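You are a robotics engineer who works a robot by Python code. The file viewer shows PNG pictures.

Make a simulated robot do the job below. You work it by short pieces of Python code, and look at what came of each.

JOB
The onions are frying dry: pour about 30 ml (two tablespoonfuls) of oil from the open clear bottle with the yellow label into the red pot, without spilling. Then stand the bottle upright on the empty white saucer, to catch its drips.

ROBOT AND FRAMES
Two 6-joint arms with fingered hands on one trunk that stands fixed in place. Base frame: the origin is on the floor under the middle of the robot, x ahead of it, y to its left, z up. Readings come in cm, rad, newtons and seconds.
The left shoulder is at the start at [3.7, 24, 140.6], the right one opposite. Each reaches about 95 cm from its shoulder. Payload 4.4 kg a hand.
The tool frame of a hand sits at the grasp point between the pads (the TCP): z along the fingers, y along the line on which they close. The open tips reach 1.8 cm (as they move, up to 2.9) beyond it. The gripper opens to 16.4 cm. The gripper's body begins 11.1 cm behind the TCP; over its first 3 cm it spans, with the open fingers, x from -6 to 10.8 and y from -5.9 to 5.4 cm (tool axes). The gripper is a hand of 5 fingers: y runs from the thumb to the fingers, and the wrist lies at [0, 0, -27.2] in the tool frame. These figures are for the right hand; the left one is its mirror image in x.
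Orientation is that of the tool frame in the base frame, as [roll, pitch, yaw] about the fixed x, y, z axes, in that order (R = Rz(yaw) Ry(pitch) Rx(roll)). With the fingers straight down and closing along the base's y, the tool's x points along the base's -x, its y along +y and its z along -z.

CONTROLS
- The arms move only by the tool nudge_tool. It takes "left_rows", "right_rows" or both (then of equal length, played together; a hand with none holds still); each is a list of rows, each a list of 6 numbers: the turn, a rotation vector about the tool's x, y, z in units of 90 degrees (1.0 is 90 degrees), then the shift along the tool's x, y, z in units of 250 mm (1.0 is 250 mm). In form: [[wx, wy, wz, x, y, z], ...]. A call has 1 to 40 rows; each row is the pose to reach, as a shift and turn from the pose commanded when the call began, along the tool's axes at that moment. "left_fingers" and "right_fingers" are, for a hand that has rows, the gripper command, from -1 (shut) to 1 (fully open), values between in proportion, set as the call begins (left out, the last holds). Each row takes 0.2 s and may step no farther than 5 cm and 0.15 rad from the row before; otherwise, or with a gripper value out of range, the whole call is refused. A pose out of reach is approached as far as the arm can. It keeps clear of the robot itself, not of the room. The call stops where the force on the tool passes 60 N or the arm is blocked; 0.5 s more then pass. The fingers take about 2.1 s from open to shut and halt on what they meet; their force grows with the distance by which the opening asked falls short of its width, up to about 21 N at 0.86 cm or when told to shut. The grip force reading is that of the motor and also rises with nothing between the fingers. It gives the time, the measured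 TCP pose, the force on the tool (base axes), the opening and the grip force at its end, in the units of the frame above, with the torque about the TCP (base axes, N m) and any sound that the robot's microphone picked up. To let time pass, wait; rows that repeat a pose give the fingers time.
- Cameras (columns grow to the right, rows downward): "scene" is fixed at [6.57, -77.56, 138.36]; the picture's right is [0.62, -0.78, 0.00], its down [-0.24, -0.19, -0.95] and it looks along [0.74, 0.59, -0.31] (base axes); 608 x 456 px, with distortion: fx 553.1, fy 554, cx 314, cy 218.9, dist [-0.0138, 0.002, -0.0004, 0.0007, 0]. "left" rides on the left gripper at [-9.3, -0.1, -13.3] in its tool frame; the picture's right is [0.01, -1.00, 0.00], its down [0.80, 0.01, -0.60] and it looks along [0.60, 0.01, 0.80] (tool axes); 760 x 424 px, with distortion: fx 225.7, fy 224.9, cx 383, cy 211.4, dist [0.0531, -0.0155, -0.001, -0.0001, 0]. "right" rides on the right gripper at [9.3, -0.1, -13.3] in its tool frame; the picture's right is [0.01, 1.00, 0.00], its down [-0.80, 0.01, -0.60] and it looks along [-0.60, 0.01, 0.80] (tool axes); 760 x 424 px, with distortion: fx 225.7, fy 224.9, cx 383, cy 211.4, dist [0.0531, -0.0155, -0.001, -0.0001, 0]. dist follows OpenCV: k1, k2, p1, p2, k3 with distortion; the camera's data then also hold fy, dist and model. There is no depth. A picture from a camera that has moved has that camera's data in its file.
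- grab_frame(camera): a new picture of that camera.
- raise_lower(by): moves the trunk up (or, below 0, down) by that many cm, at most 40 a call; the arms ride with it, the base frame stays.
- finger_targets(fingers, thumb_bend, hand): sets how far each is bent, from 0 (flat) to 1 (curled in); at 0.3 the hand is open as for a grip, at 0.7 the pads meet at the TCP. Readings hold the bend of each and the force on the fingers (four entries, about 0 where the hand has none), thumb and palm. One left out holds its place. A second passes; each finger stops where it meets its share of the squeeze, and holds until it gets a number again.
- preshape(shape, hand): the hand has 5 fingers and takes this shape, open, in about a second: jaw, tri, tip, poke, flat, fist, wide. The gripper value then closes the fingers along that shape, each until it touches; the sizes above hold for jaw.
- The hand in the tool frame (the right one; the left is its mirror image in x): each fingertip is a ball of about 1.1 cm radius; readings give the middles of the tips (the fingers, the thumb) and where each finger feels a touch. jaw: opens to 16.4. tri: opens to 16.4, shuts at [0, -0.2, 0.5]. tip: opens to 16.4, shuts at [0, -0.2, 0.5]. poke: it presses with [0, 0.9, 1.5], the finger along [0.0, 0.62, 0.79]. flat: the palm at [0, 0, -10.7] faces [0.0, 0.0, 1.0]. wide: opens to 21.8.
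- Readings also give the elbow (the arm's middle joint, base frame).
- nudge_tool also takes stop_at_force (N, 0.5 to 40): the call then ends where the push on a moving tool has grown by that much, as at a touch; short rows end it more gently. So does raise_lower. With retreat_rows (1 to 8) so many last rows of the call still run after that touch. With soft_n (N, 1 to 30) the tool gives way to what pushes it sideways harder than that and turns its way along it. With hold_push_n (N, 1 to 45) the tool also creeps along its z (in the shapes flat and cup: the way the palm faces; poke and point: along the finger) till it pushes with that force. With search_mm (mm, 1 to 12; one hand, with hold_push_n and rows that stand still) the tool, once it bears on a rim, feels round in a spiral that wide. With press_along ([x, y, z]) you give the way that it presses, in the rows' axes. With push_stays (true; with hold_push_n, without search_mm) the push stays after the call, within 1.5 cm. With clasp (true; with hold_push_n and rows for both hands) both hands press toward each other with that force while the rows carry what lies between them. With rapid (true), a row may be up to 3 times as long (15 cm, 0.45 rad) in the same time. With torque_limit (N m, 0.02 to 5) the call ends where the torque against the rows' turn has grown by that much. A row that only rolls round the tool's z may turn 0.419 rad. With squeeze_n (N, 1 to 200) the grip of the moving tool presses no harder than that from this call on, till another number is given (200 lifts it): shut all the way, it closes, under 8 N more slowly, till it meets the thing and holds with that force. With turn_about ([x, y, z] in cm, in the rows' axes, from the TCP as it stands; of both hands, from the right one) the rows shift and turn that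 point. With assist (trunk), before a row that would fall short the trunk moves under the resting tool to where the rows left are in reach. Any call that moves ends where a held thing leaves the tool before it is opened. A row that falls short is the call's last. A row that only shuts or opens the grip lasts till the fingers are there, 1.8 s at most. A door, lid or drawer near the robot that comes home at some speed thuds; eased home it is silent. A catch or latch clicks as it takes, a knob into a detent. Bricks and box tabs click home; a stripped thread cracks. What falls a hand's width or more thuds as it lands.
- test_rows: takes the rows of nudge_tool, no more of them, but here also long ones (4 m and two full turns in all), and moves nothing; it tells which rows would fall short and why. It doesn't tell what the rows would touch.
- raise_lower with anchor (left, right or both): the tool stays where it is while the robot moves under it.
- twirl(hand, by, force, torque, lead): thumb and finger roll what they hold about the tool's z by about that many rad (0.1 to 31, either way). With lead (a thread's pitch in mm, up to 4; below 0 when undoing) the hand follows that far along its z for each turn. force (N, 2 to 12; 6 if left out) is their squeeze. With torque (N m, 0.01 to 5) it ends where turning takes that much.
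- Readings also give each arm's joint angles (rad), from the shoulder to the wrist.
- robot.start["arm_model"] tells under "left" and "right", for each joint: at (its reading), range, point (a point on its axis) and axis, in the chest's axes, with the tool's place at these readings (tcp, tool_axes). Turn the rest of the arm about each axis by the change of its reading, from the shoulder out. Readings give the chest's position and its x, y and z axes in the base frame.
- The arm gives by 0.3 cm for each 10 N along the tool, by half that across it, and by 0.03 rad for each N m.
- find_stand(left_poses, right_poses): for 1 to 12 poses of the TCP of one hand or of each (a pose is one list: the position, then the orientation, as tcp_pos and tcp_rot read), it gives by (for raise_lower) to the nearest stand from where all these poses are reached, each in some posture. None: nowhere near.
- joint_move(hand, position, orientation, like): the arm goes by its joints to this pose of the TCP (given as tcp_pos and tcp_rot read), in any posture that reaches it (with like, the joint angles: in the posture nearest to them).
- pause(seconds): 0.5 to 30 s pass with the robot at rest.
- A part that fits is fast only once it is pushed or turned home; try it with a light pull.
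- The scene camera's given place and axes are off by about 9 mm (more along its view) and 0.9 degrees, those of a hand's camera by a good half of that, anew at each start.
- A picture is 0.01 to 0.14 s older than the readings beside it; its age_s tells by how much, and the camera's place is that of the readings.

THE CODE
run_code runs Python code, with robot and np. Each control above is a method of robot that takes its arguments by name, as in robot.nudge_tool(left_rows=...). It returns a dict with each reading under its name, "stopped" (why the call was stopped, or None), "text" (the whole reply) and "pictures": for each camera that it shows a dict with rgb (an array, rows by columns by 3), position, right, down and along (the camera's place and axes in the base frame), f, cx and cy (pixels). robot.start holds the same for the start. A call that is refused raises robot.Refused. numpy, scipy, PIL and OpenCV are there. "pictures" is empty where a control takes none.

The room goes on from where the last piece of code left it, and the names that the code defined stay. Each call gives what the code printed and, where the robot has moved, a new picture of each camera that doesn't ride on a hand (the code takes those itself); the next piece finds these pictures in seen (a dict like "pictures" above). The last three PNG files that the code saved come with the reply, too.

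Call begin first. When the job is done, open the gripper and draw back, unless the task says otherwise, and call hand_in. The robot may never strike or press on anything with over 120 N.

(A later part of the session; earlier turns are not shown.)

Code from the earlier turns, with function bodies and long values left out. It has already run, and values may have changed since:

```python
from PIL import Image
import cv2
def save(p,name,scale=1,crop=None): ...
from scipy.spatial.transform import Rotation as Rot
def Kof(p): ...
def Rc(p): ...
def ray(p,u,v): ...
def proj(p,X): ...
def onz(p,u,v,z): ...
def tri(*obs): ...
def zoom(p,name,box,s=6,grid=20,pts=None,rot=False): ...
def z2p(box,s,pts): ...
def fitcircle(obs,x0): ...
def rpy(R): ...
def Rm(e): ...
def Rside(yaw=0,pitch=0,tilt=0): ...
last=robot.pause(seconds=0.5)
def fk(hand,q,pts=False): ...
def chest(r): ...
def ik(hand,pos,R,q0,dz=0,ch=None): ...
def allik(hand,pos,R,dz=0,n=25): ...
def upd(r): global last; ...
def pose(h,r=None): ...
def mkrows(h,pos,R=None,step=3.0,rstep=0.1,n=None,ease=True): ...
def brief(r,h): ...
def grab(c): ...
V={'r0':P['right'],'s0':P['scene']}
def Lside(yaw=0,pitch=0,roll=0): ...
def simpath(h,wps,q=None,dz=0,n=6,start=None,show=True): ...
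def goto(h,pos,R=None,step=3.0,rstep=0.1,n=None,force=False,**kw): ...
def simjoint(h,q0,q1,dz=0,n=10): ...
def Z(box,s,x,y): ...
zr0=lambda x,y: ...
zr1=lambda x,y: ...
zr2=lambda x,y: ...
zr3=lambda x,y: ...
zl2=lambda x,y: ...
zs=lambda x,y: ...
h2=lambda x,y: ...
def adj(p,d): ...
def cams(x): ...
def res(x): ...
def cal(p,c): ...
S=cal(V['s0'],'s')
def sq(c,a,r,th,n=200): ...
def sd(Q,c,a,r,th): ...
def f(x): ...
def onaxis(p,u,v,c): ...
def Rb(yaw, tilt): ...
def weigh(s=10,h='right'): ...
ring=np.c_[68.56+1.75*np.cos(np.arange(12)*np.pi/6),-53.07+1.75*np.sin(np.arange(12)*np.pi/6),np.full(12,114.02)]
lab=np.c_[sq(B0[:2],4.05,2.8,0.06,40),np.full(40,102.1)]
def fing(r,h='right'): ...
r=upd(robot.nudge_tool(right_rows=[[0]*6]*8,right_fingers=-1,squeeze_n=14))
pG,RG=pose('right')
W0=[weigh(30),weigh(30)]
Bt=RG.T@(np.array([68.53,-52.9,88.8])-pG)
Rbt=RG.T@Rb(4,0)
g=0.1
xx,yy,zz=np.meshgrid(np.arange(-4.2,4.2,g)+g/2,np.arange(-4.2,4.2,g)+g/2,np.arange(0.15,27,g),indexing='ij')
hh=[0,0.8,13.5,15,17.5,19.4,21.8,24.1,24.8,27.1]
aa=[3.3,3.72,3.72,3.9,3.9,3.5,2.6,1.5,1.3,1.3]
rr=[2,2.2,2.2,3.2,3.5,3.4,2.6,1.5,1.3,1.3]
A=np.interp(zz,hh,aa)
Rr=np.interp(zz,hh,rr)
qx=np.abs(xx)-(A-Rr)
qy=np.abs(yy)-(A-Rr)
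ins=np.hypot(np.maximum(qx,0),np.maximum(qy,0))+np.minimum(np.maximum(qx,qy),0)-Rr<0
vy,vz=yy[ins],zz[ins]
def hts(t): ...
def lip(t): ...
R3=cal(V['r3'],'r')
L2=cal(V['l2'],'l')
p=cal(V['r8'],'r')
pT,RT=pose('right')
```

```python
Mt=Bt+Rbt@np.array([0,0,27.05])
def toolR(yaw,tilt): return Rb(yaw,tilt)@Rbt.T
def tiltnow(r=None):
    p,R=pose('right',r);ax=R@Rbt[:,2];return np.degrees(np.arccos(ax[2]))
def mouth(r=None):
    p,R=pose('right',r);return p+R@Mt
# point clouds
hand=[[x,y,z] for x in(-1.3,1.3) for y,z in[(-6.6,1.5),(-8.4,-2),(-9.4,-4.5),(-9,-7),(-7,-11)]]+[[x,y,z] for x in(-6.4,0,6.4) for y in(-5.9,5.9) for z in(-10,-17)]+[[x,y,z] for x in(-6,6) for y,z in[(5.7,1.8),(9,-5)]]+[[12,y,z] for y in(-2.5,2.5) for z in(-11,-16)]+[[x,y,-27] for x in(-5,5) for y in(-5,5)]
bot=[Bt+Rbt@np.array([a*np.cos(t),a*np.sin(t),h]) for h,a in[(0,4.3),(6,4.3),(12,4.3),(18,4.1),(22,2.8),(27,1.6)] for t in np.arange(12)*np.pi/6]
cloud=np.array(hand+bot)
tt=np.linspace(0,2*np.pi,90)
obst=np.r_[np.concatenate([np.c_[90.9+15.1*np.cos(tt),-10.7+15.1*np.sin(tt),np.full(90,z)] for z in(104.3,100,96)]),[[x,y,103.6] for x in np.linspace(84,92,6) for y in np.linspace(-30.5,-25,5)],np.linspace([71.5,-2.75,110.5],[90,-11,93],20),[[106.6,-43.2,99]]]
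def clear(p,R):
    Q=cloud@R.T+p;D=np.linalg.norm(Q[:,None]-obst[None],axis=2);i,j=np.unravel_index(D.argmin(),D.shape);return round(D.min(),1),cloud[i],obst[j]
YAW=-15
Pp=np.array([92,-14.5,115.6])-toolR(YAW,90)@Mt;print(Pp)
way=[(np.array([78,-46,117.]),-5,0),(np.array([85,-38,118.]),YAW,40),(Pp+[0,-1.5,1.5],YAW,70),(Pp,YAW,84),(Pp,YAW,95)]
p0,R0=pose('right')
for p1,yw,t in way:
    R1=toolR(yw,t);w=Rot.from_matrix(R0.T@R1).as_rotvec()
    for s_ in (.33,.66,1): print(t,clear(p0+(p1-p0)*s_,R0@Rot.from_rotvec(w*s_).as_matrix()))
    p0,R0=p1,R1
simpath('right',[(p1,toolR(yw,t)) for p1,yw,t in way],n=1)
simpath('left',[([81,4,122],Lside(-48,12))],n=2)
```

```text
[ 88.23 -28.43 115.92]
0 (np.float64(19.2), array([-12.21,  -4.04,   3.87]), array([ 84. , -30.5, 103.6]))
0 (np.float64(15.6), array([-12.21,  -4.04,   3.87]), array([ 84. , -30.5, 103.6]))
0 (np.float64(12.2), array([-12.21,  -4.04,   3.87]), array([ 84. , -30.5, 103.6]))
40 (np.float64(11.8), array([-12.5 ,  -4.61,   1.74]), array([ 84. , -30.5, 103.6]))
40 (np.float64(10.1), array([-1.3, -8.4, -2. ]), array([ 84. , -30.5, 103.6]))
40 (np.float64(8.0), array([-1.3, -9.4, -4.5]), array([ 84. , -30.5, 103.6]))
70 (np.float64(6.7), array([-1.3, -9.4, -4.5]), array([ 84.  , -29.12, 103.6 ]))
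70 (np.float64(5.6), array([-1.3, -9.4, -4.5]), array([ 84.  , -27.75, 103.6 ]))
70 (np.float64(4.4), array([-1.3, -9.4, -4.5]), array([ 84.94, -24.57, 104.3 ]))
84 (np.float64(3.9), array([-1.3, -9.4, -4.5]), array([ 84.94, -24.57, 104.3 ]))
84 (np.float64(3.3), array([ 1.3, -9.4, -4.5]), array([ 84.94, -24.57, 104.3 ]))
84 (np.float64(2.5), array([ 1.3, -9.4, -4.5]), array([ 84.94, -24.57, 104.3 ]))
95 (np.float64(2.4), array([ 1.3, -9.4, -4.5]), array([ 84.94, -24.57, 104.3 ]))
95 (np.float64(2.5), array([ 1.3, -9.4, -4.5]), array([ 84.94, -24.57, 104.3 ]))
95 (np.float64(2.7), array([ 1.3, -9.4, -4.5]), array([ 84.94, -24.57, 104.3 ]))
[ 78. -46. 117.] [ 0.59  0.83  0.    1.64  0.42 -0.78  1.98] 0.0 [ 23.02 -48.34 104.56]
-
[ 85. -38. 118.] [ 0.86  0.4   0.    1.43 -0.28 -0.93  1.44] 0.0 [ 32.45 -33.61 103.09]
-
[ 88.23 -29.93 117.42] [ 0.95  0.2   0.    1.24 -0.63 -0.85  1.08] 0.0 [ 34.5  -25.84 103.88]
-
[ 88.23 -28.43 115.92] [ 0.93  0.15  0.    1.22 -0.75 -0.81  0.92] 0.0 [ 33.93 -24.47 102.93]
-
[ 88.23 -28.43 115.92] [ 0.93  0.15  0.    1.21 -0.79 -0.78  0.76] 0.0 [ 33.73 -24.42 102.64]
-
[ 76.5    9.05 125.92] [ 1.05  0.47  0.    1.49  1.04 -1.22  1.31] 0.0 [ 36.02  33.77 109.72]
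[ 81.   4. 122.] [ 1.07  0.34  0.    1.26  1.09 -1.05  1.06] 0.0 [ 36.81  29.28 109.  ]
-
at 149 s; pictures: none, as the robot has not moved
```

```python
goto('left',[80,5,123],Lside(-48,12),step=2)
goto('right',[78,-46,117],toolR(-5,0),step=1.5,rstep=0.05)
goto('right',[85,-38,118],toolR(YAW,40),step=1.5,rstep=0.04)
print(tiltnow(),mouth())
V['r40']=grab('right')
goto('right',Pp+[0,-1.5,2],toolR(YAW,65),step=1.5,rstep=0.03)
print(tiltnow(),mouth());fing(last)
robot.pause(seconds=1.5)
V['r65']=grab('right');V['l65']=grab('left')
save(V['r65'],'a.png',2);save(V['l65'],'b.png',2)
```

```text
left t 151.9 stop None pos [80.05, 5.06, 123.04] rot [-3.127, 1.362, 2.315] q [1.052, 0.375, 0.0, 1.344, 1.101, -1.089, 1.122] F [0.8, 0.1, 0.4] w 16.39
right t 155.4 stop None pos [77.99, -46.07, 116.91] rot [-3.096, -1.437, -0.135] q [0.572, 0.857, 0.0, 1.679, 0.421, -0.792, 2.021] F [-0.2, -0.2, -2.0] w 7.23
right t 161.3 stop None pos [84.95, -37.95, 117.87] rot [1.732, -0.861, 1.1] q [0.841, 0.408, 0.0, 1.484, -0.264, -0.963, 1.428] F [-0.1, 1.1, -1.8] w 7.22
40.08462029102847 [ 87.43 -28.74 128.71]
right t 166.0 stop None pos [88.38, -29.89, 118.02] rot [1.632, -0.428, 1.152] q [0.955, 0.201, 0.0, 1.299, -0.597, -0.901, 1.122] F [-0.2, -0.7, -4.0] w 7.22
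65.29497288588527 [ 91.92 -17.13 123.76]
{'right_torque': [0.13, -0.05, 0.01], 'right_width': 7.22, 'right_finger_force': 14.4, 'right_bend': [0.54, 0.51], 'right_finger forces': [2.6, 3.1, 4.4, 2.7, 15.4, 0.0], 'right_fingertips': [[4.27, 4.45, 0.7], [1.37, 4.33, 0.79], [-1.42, 4.42, 0.72], [-4.29, 4.33, 0.71], [-0.02, -5.37, 0.33]], 'right_touch': [[4.26, 3.5, 0.52], [1.4, 3.45, 0.55], [-1.43, 3.51, 0.61], [-4.34, 3.55, 0.61], [-0.03, -4.22, 0.22]]}
at 168 s; pictures: scene, a.png, b.png
```

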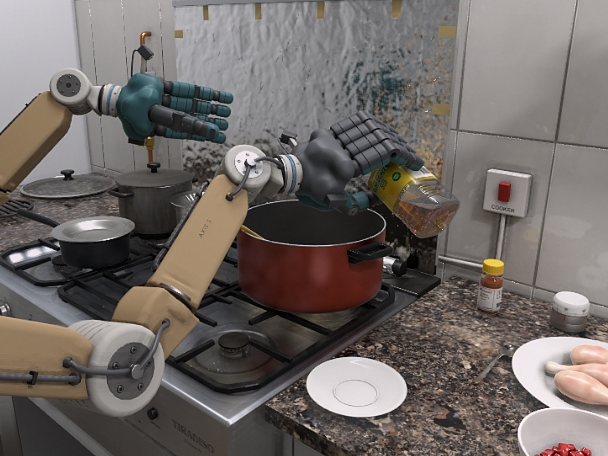

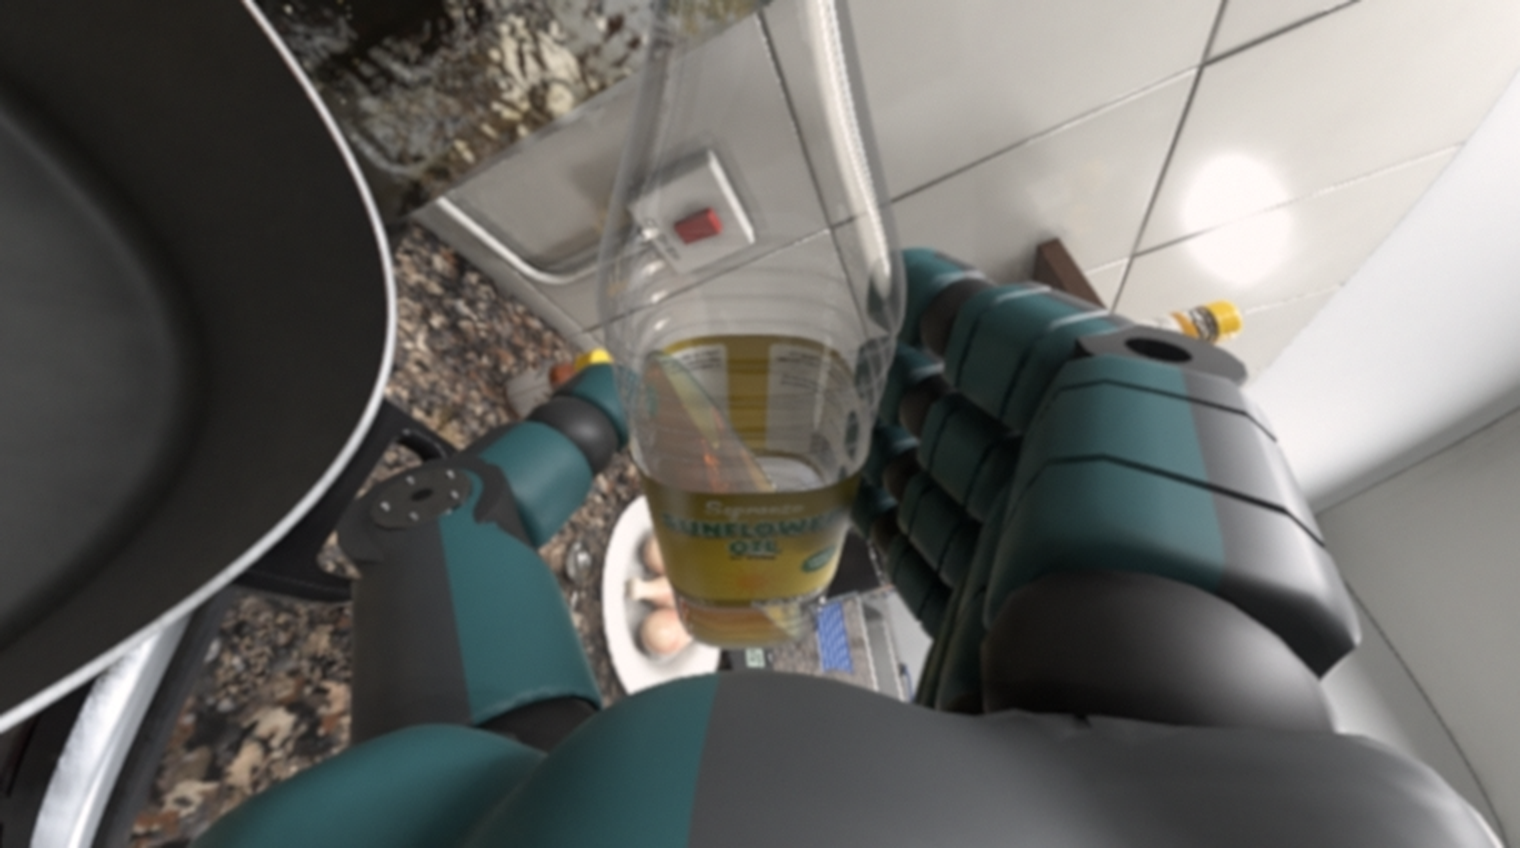

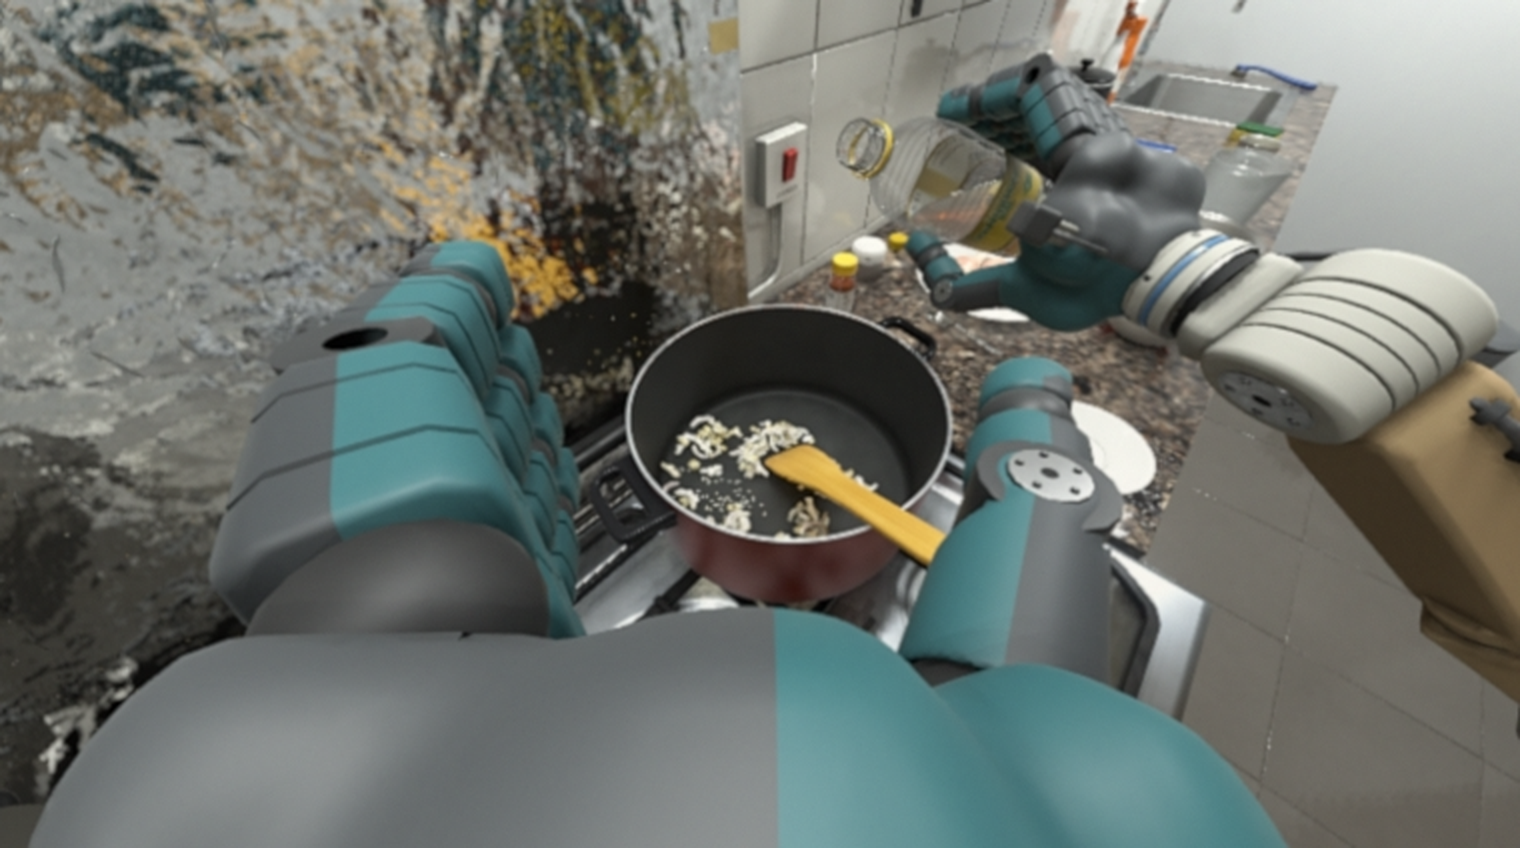

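```python
goto('right',Pp,toolR(YAW,80),step=0.5,rstep=0.02,stop_at_force=5)
print(tiltnow(),mouth())
robot.pause(seconds=2)
W80=[weigh(30) for i in range(3)];print(W80);fing(last)
def avg(c,n=4):
    ims=[grab(c) for i in range(n)];a=dict(ims[-1]);a['rgb']=np.mean([i['rgb'] for i in ims],0).round().astype(np.uint8);return a
V['r80']=avg('right');V['l80']=avg('left');T80=tiltnow()
zoom(V['r80'],'a.png',(250,0,500,340),3);zoom(V['l80'],'b.png',(310,50,560,280),4)
```

```text
right t 172.3 stop None pos [88.11, -28.54, 115.97] rot [1.59, -0.18, 1.172] q [0.915, 0.154, 0.0, 1.286, -0.709, -0.838, 0.946] F [0.3, 0.5, -2.3] w 7.22
79.6856278475099 [ 91.8  -14.77 118.24]
[array([-0.02, -0.02, -3.11]), array([-0.04,  0.03, -3.09]), array([-0.03,  0.01, -3.1 ])]
{'right_mean force': [-0.03, 0.01, -3.1], 'right_torque': [0.15, 0.01, -0.01], 'right_width': 7.22, 'right_finger_force': 13.5, 'right_bend': [0.54, 0.51], 'right_finger forces': [2.5, 3.0, 4.4, 2.7, 15.8, 0.0], 'right_fingertips': [[4.27, 4.45, 0.7], [1.37, 4.33, 0.79], [-1.42, 4.42, 0.72], [-4.29, 4.33, 0.71], [-0.02, -5.37, 0.33]], 'right_touch': [[4.32, 3.56, 0.45], [1.4, 3.44, 0.55], [-1.44, 3.45, 0.61], [-4.33, 3.48, 0.75], [0.06, -4.33, 0.38]]}
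at 264 s; pictures: scene, a.png, b.png
```

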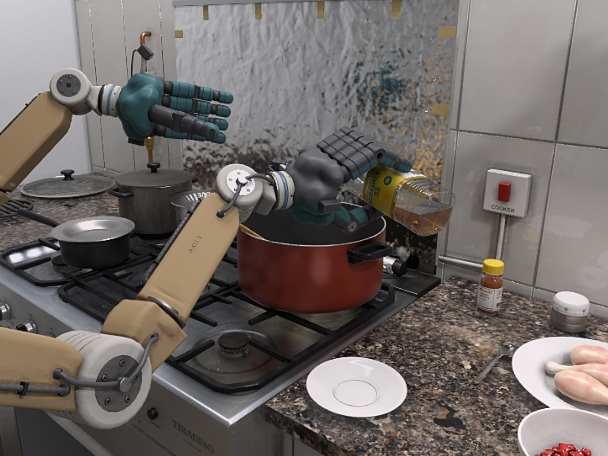

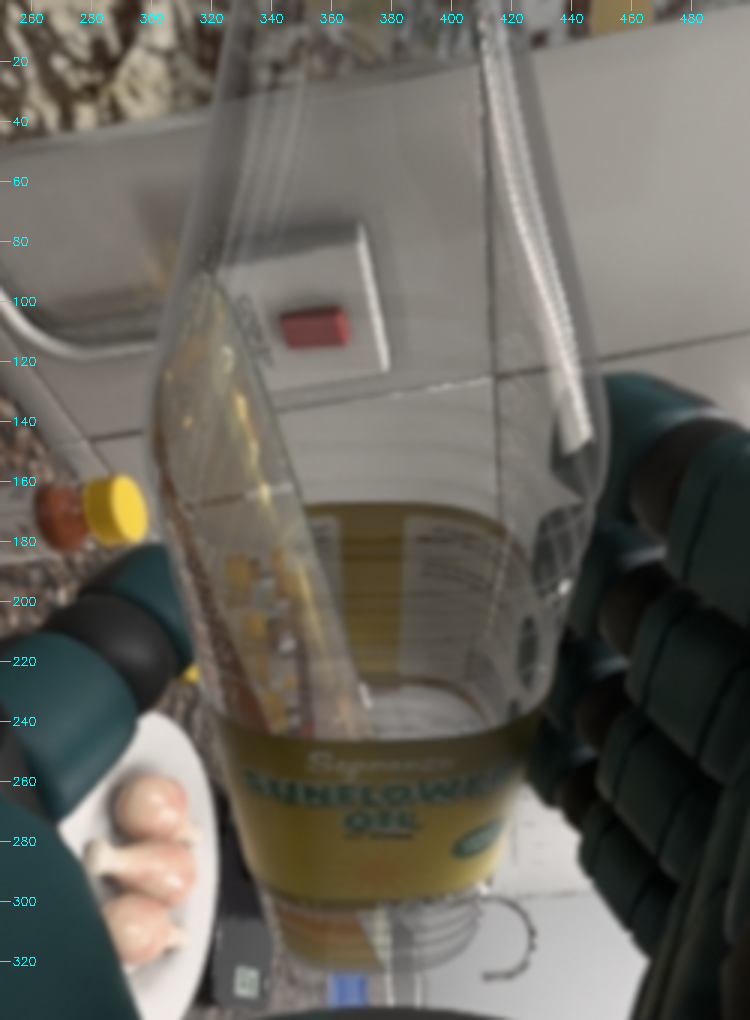

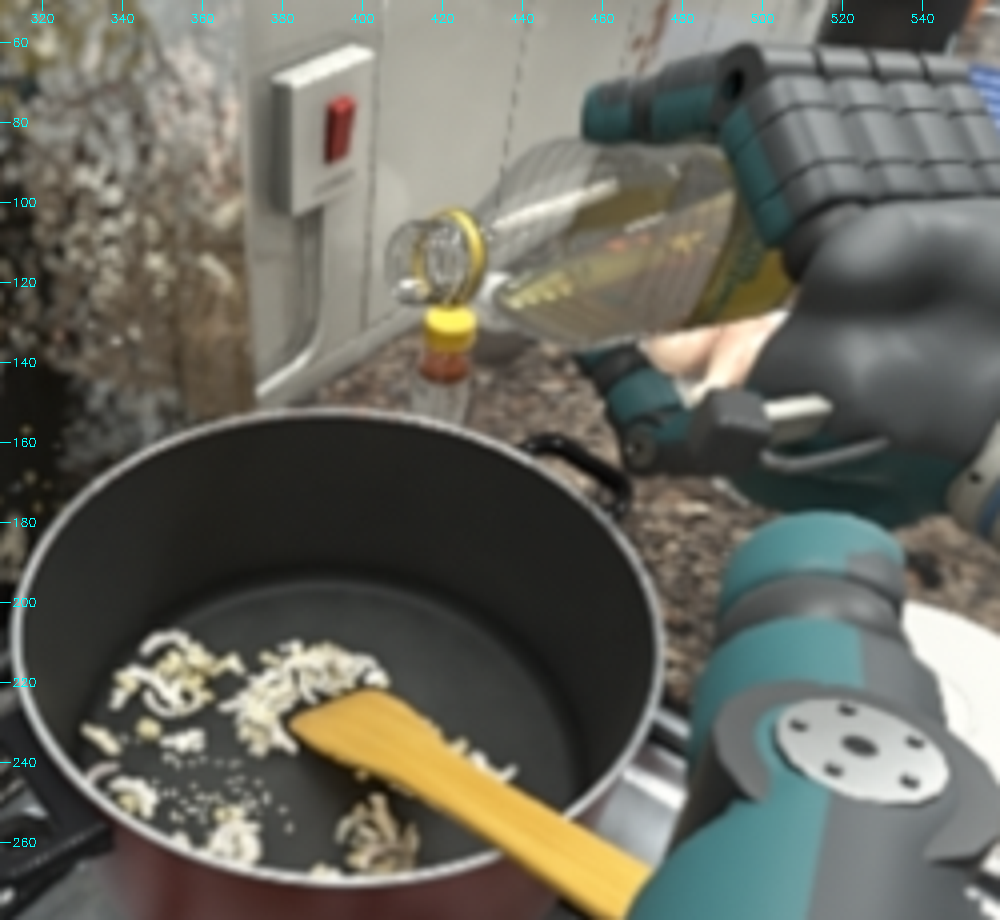

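```python
cmd=0.0
def roll(d,n=None,hold=0,**kw):
    global cmd
    if n is None: n=max(1,int(np.ceil(abs(d)/0.5)))
    rows=[[0,0,-d*(i+1)/n/90,0,0,0] for i in range(n)]+[[0,0,-d/90,0,0,0]]*hold
    r=upd(robot.nudge_tool(right_rows=rows,**kw));cmd+=d;return r
Lc=cal(V['l80'],'l');m=mouth()
print(proj(Lc,[m,[m[0],m[1],104],[m[0],m[1]+1,91.5]]))
def strip(ps,name,box,s=4,labels=None,cols=4):
    T=[]
    for i,p in enumerate(ps):
        im=np.array(Image.fromarray(p['rgb']).crop(box).resize((int((box[2]-box[0])*s),int((box[3]-box[1])*s)),Image.BICUBIC)).copy()
        if labels: cv2.putText(im,str(labels[i]),(4,16),0,.55,(0,255,255),2)
        T.append(im)
    while len(T)%cols and len(T)>cols: T.append(np.zeros_like(T[0]))
    Image.fromarray(np.vstack([np.hstack(T[i:i+cols]) for i in range(0,len(T),cols)])).save(name)
LS=[];RS=[];lb=[]
for d in [2,2,1]:
    r=roll(d,hold=4);print(cmd,round(tiltnow(),2),r['clock'],r['right_joint angles'],r['stopped'])
    LS.append(grab('left'));RS.append(grab('right'));lb.append(round(tiltnow(),1))
strip(LS,'a.png',(385,90,485,230),4.5,lb);strip(RS,'b.png',(280,0,420,260),3,lb)
```

```text
[[408.89 116.9 ]
 [402.71 186.09]
 [396.77 226.51]]
2.0 81.91 266.0 [0.916, 0.154, 0.0, 1.283, -0.71, -0.84, 0.908] None
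4.0 84.06 267.7 [0.915, 0.152, 0.0, 1.285, -0.714, -0.836, 0.876] None
5.0 85.36 269.0 [0.915, 0.152, 0.0, 1.286, -0.714, -0.84, 0.852] None
at 269 s; pictures: scene, a.png, b.png
```

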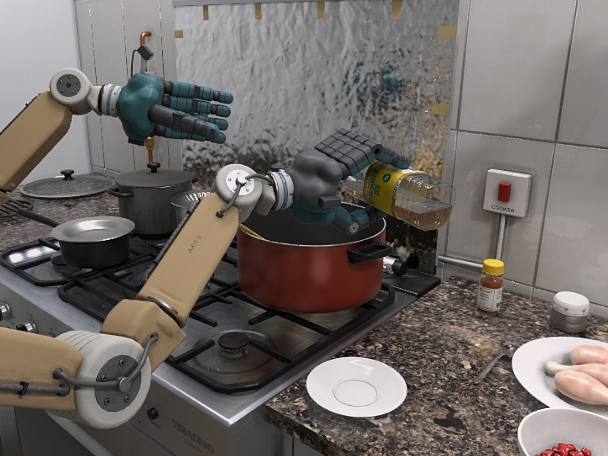

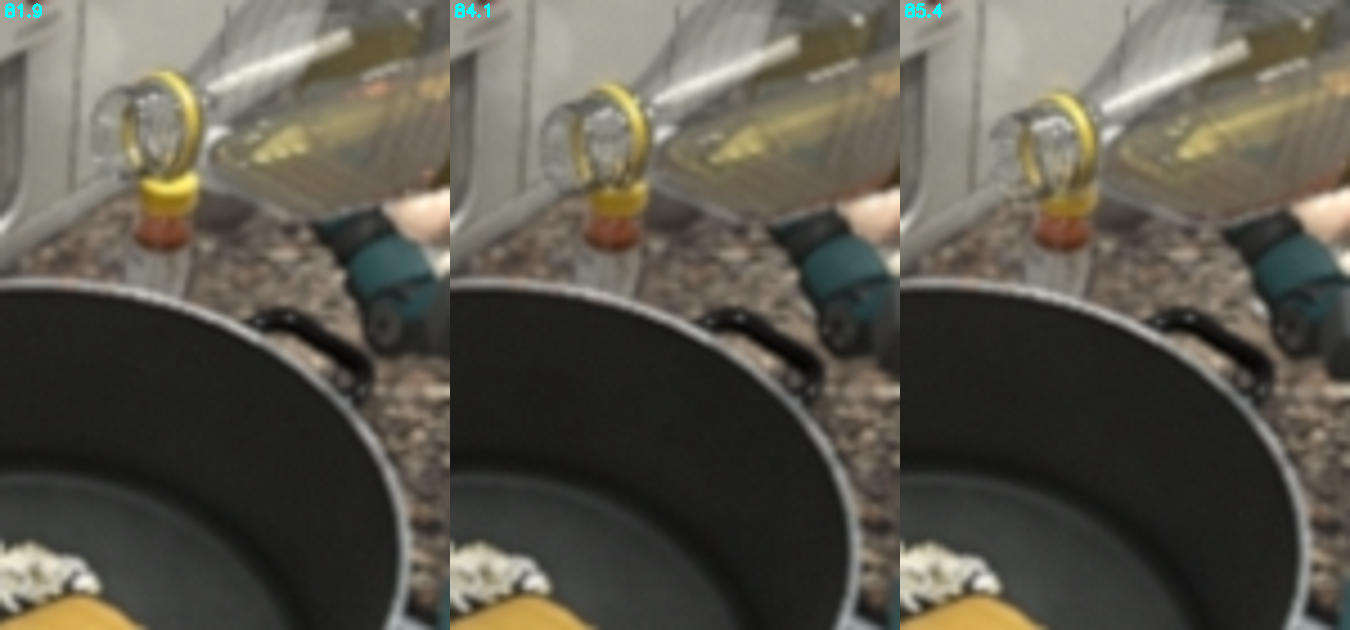

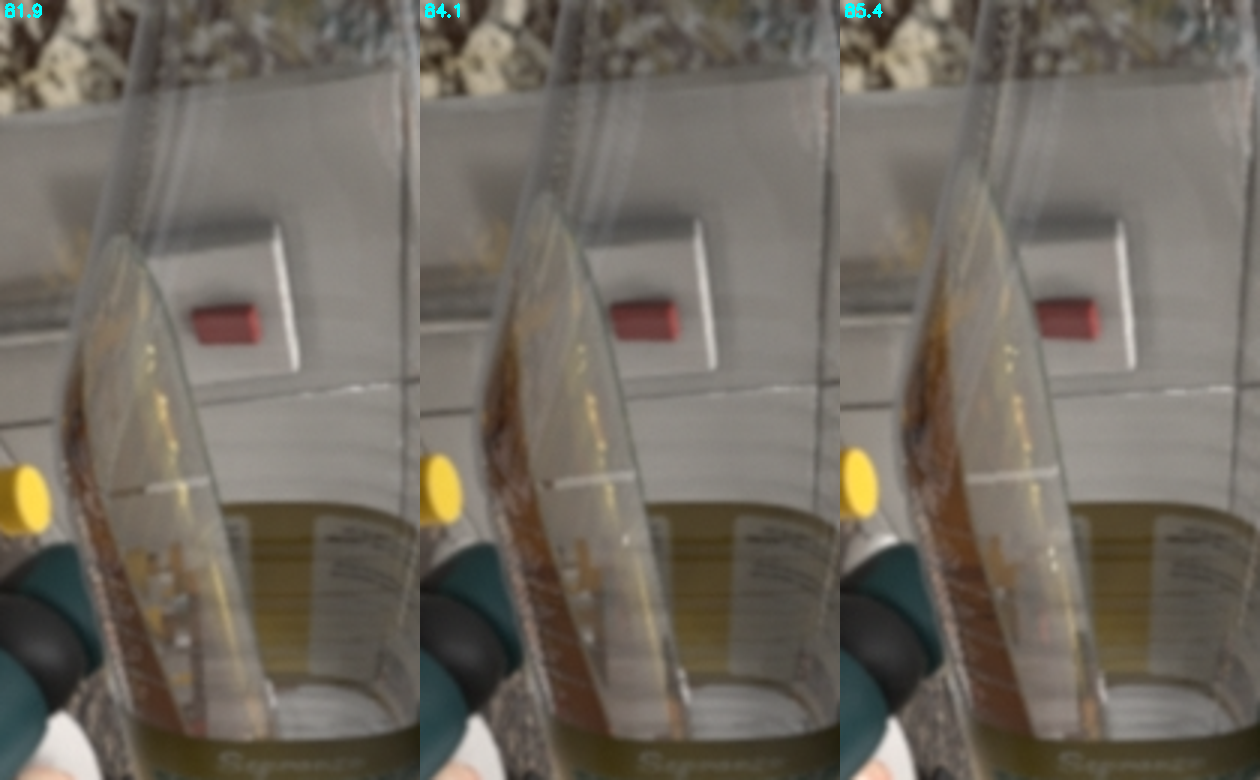

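```python
p,R=pose('right')
rows=[list(np.r_[0,0,0,R.T@np.array([1.5,0,0])*s_/25]) for s_ in (3*(np.arange(1,11)/10)**2-2*(np.arange(1,11)/10)**3)]
r=upd(robot.nudge_tool(right_rows=rows));robot.pause(seconds=2);upd(robot.pause(seconds=.5));print(tiltnow(),mouth())
base=avg('left',4);Lc=cal(base,'l');m=mouth();print(proj(Lc,[m,[m[0],m[1],104],[m[0],m[1]+1,91.5]]))
def det(p):
    d=p['rgb'][160:192,380:416].astype(float)-base['rgb'][160:192,380:416]
    y=(d[...,0]+d[...,1])/2;y=y-np.median(y)
    y=cv2.blur(y,(2,8));return round(float(y.max()),1)
print('noise',[det(grab('left')) for i in range(3)])
LOG=[]
def look():
    r=robot.grab_frame(camera='left');p=r['pictures']['left'];e=dict(p=p,t=r.get('clock'),cmd=cmd,tilt=round(tiltnow(r if 'right_tcp_pos' in r else None),2),d=det(p));LOG.append(e);return e
for i in range(8):
    roll(0.4);e=look();print(round(cmd,1),e['t'],last['clock'],e['tilt'],e['d'])
    if e['d']>8:
        roll(-4,n=2);print('stream!',last['clock']);break
strip([e['p'] for e in LOG],'a.png',(375,100,455,235),3.5,[e['tilt'] for e in LOG])
zoom(grab('right'),'b.png',(280,0,420,260),3)
```

```text
85.24720112895797 [ 93.45 -14.51 116.69]
[[398.96 123.69]
 [395.64 183.08]
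 [390.92 223.55]]
noise [1.0, 1.2, 1.1]
5.4 None 274.3 85.25 0.9
5.8 None 274.7 85.65 1.2
6.2 None 275.8 86.28 1.0
6.6 None 276.7 86.52 0.9
7.0 None 277.8 87.0 0.7
7.4 None 278.4 87.0 1.5
7.8 None 278.8 87.63 1.0
8.2 None 279.9 88.14 1.6
at 280 s; pictures: scene, a.png, b.png
```

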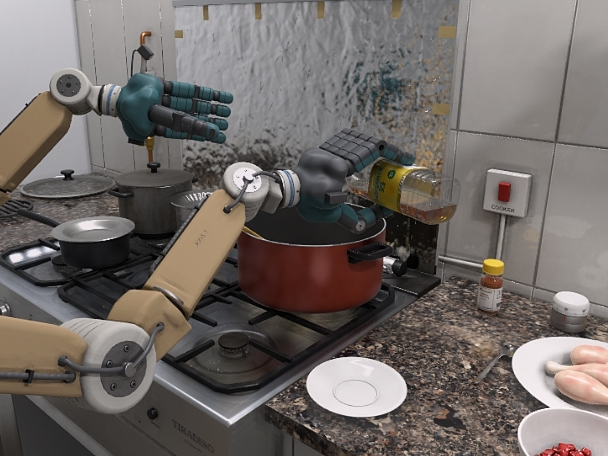

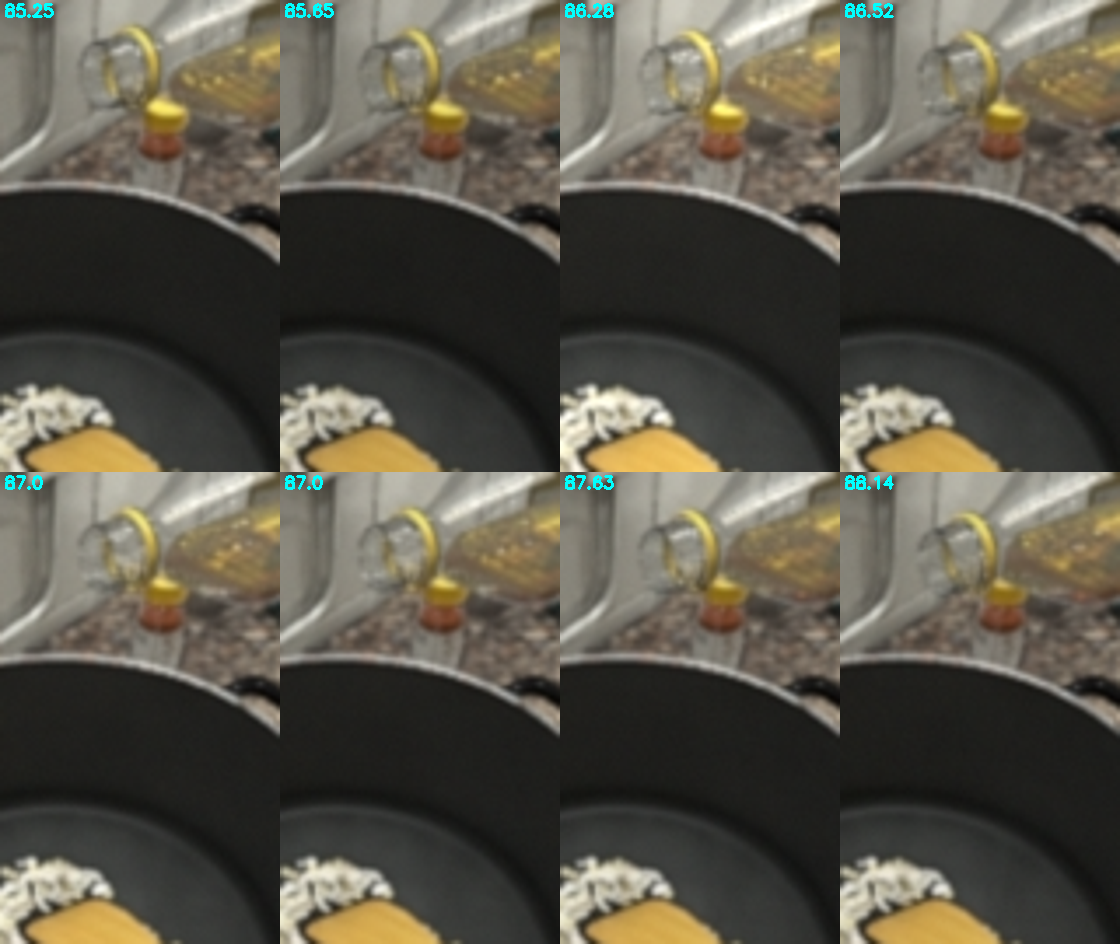

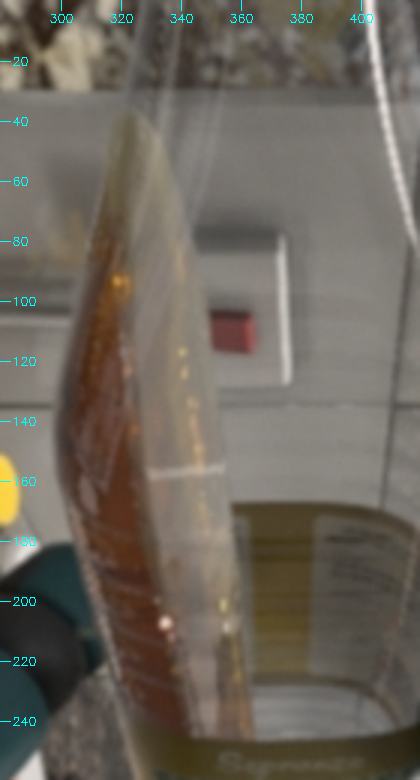

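```python
upd(robot.pause(seconds=.5))
V['r88']=avg('right',3);T88=tiltnow()
def tipb(p,u,v,r=None):
    pT,RT=pose('right',r);o,d=ray(cal(p,'r'),u,v)
    o=Rbt.T@(RT.T@(o-pT)-Bt);d=Rbt.T@RT.T@d;return o-d*o[0]/d[0]
for uv in [(318,88),(320.5,78),(322,63),(324,55),(324,36)]: print(uv,tipb(V['r88'],*uv))
print(T88)
n0=len(LOG)
for i in range(4):
    roll(0.4,hold=2);e=look();print(round(cmd,1),last['clock'],e['tilt'],e['d'])
    if e['d']>3.5:
        roll(-4,n=2);print('stream!',last['clock']);break
strip([e['p'] for e in LOG[n0:]],'a.png',(375,100,435,235),5,[e['tilt'] for e in LOG[n0:]])
zoom(grab('right'),'b.png',(280,0,420,260),3)
```

```text
(318, 88) [ 0.    2.64 19.57]
(320.5, 78) [ 0.    2.45 19.99]
(322, 63) [ 0.    2.28 20.56]
(324, 55) [ 0.    2.14 20.86]
(324, 36) [ 0.    2.02 21.49]
88.14189463882897
8.6 281.7 88.38 0.8
9.0 282.8 88.91 0.6
9.4 284.0 88.93 0.8
9.8 284.7 89.68 0.8
at 285 s; pictures: scene, a.png, b.png
```

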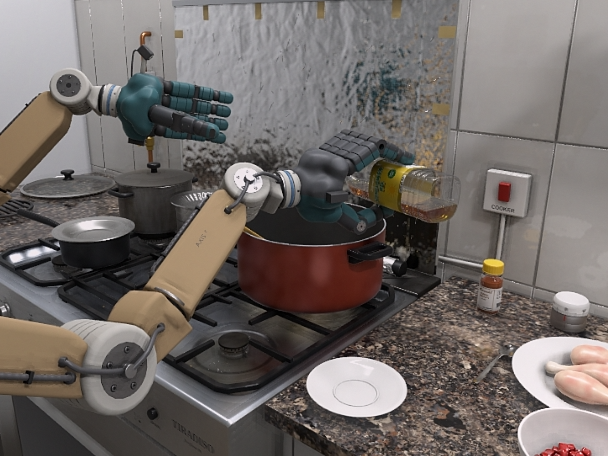

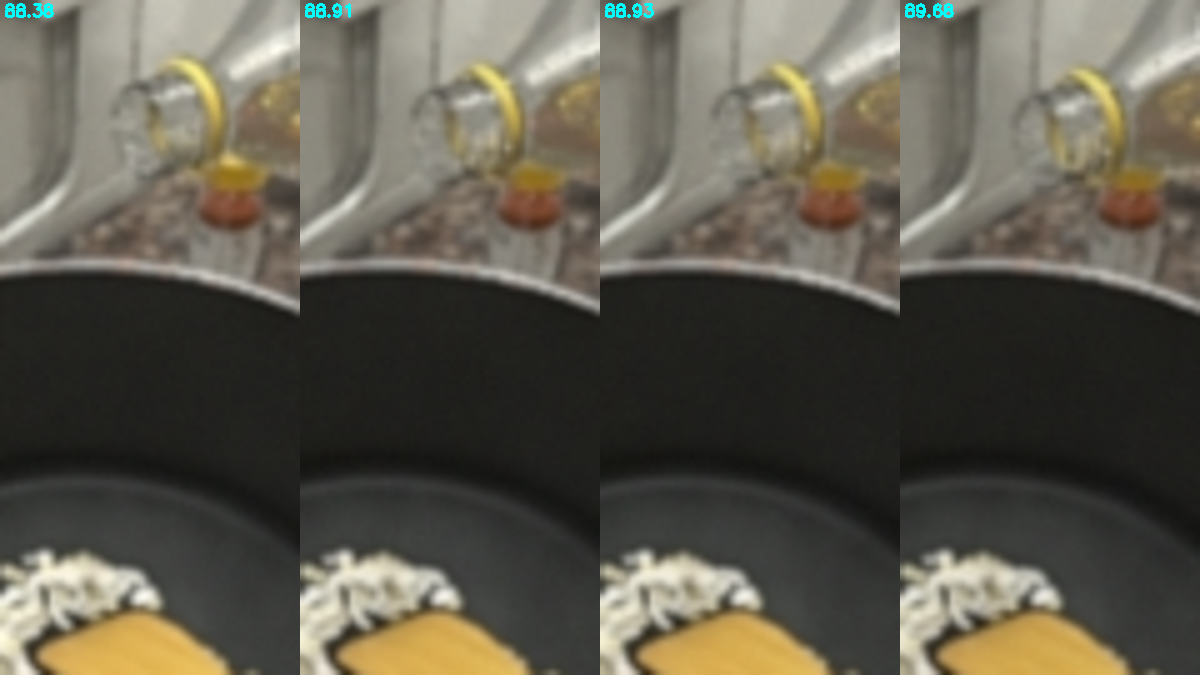

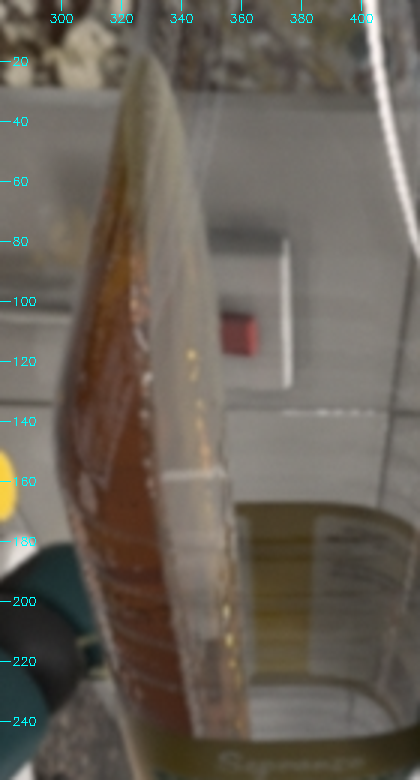

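```python
V['r897']=avg('right',3);T897=tiltnow();print(tipb(V['r897'],327.5,17))
n0=len(LOG)
for i in range(4):
    roll(0.4,hold=2);e=look();print(round(cmd,1),last['clock'],e['tilt'],e['d'])
    if e['d']>3.5:
        roll(-4,n=2);print('stream!',last['clock']);break
strip([e['p'] for e in LOG[n0:]],'a.png',(375,100,435,235),5,[e['tilt'] for e in LOG[n0:]])
zoom(grab('right'),'b.png',(280,0,420,260),3)
```

```text
[ 0.   2.  22.1]
10.2 285.8 90.19 1.0
10.6 286.8 90.25 0.8
11.0 287.8 90.71 1.1
11.4 289.2 91.01 0.7
at 290 s; pictures: scene, a.png, b.png
```

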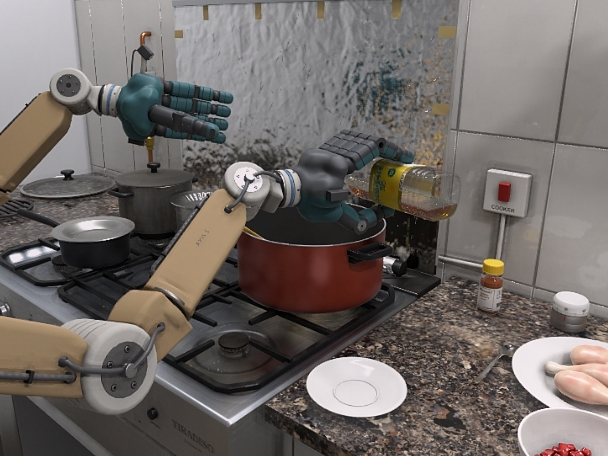

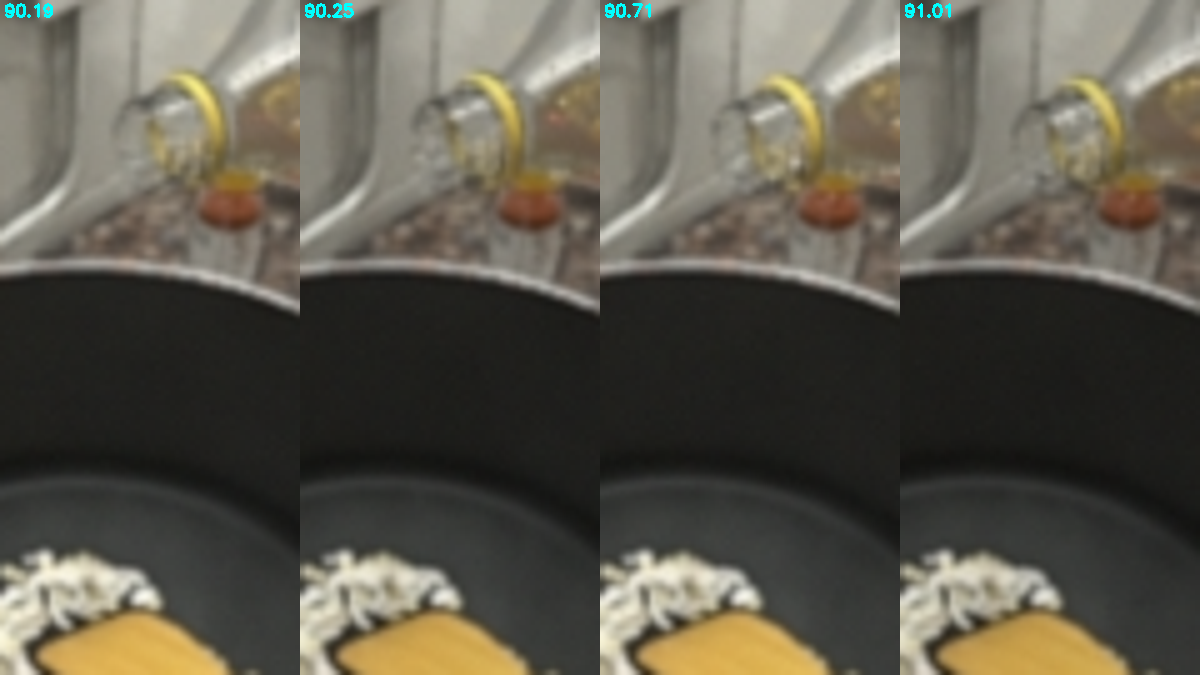

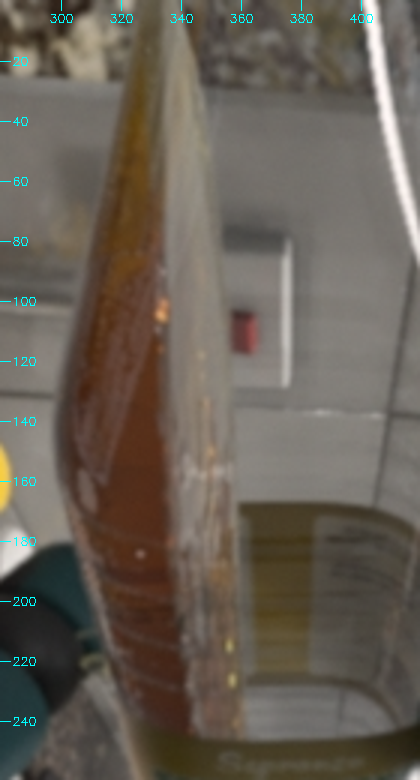

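```python
n0=len(LOG)
for i in range(4):
    roll(0.3,hold=3);e=look();print(round(cmd,1),last['clock'],e['tilt'],e['d'],last.get('right_mean force'))
    if e['d']>3.5:
        roll(-4,n=2);print('stream!',last['clock']);break
strip([e['p'] for e in LOG[n0:]],'a.png',(375,100,445,235),4.5,[e['tilt'] for e in LOG[n0:]])
zoom(grab('right'),'b.png',(280,0,420,260),3)
print(weigh(2),look()['d'])
```

```text
11.7 290.5 91.71 0.9 [0.1, 0.36, -3.12]
12.0 291.7 91.59 0.8 [0.07, 0.19, -3.22]
12.3 292.6 92.36 0.6 [-0.46, 0.13, -2.98]
12.6 293.6 92.36 0.9 [-0.07, 0.21, -3.0]
[ 0.   -0.04 -2.94] 0.8
at 296 s; pictures: scene, a.png, b.png
```

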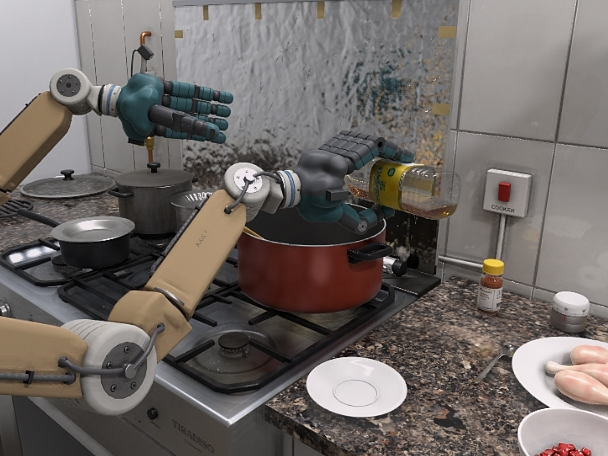

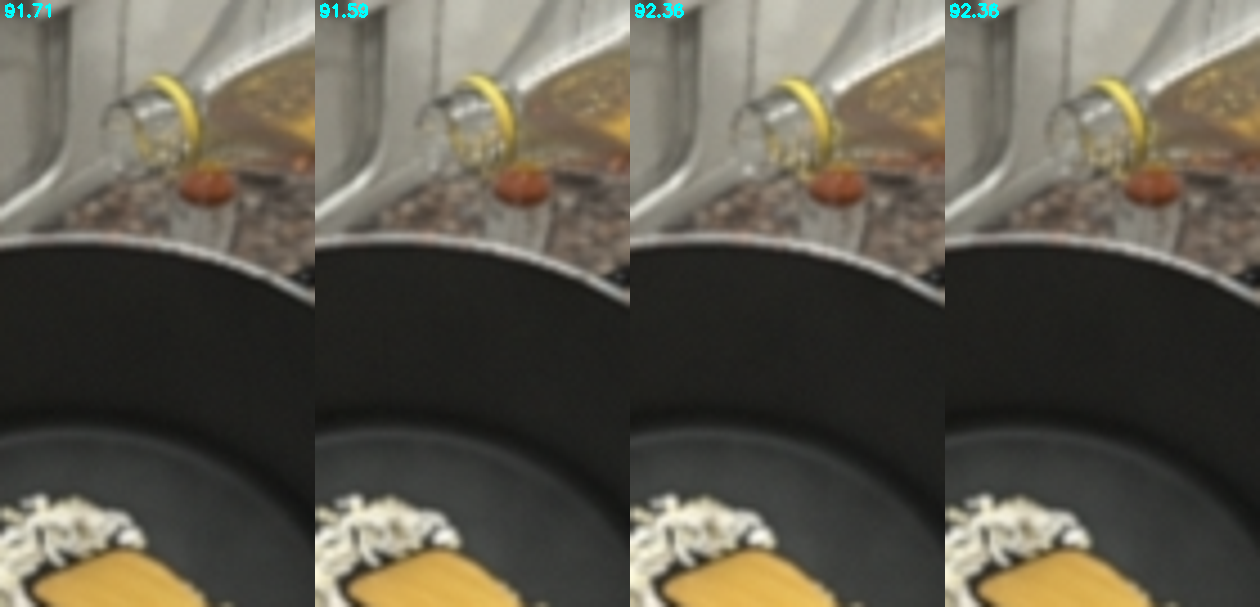

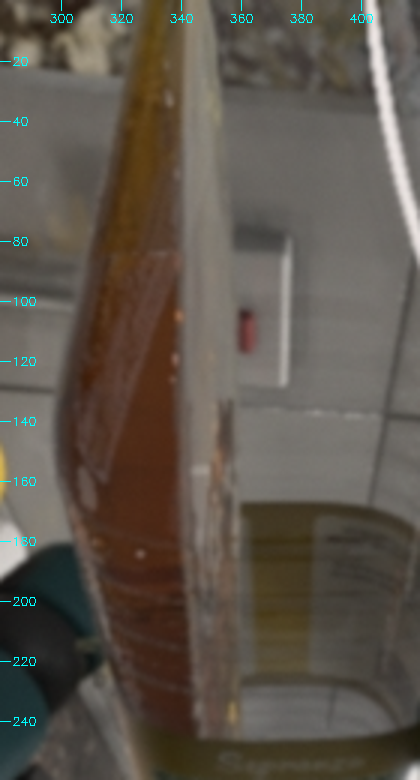

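```python
pre=avg('left',2)
roll(-3,n=3);print(cmd,tiltnow())
print(weigh(20))
post=avg('left',3)
strip([base,pre,post],'a.png',(330,100,460,270),3.5)
```

```text
9.600000000000009 89.4728922803207
[-0.01  0.06 -3.07]
at 317 s; pictures: scene, a.png
```

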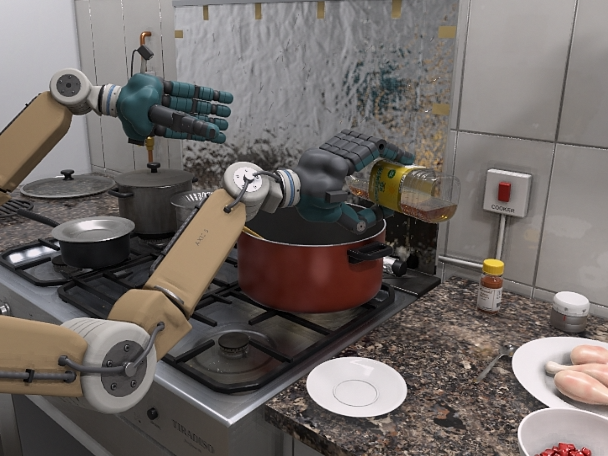

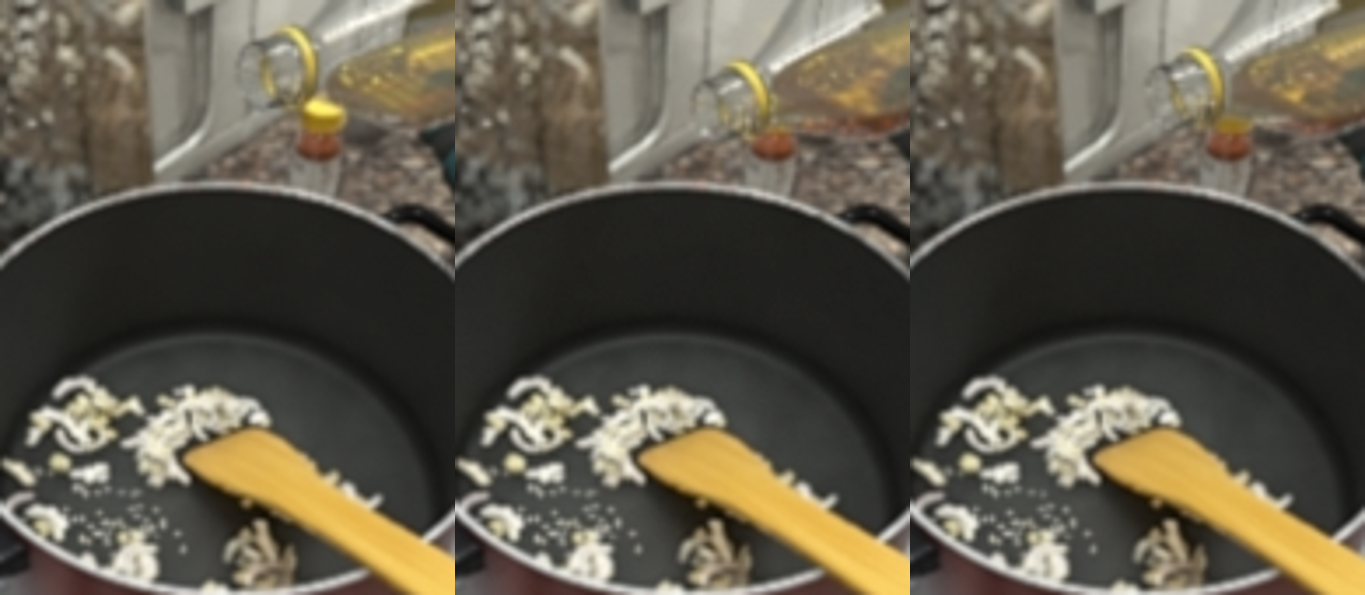

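```python
n0=len(LOG)
roll(2.8,n=8,hold=2);e=look();print(round(cmd,1),last['clock'],e['tilt'],e['d'])
hit=e['d']>3.5
for i in range(5):
    if hit: break
    roll(0.3,hold=3);e=look();print(round(cmd,1),last['clock'],e['tilt'],e['d'],last.get('right_mean force'))
    hit=e['d']>3.5
c_top=cmd
roll(-3,n=2);print('hit',hit,last['clock'],c_top);look()
strip([e['p'] for e in LOG[n0:]],'a.png',(375,100,445,235),4.5,[e['tilt'] for e in LOG[n0:]])
print(weigh(20))
```

```text
12.4 319.0 92.18 1.1
12.7 320.4 92.69 0.7 [0.16, 0.05, -3.43]
13.0 321.8 92.69 0.6 [-0.05, -0.12, -3.31]
13.3 322.7 93.11 23.4 [-0.29, 0.3, -3.12]
hit True 324.2 13.300000000000011
[ 0.02 -0.06 -3.02]
at 346 s; pictures: scene, a.png
```

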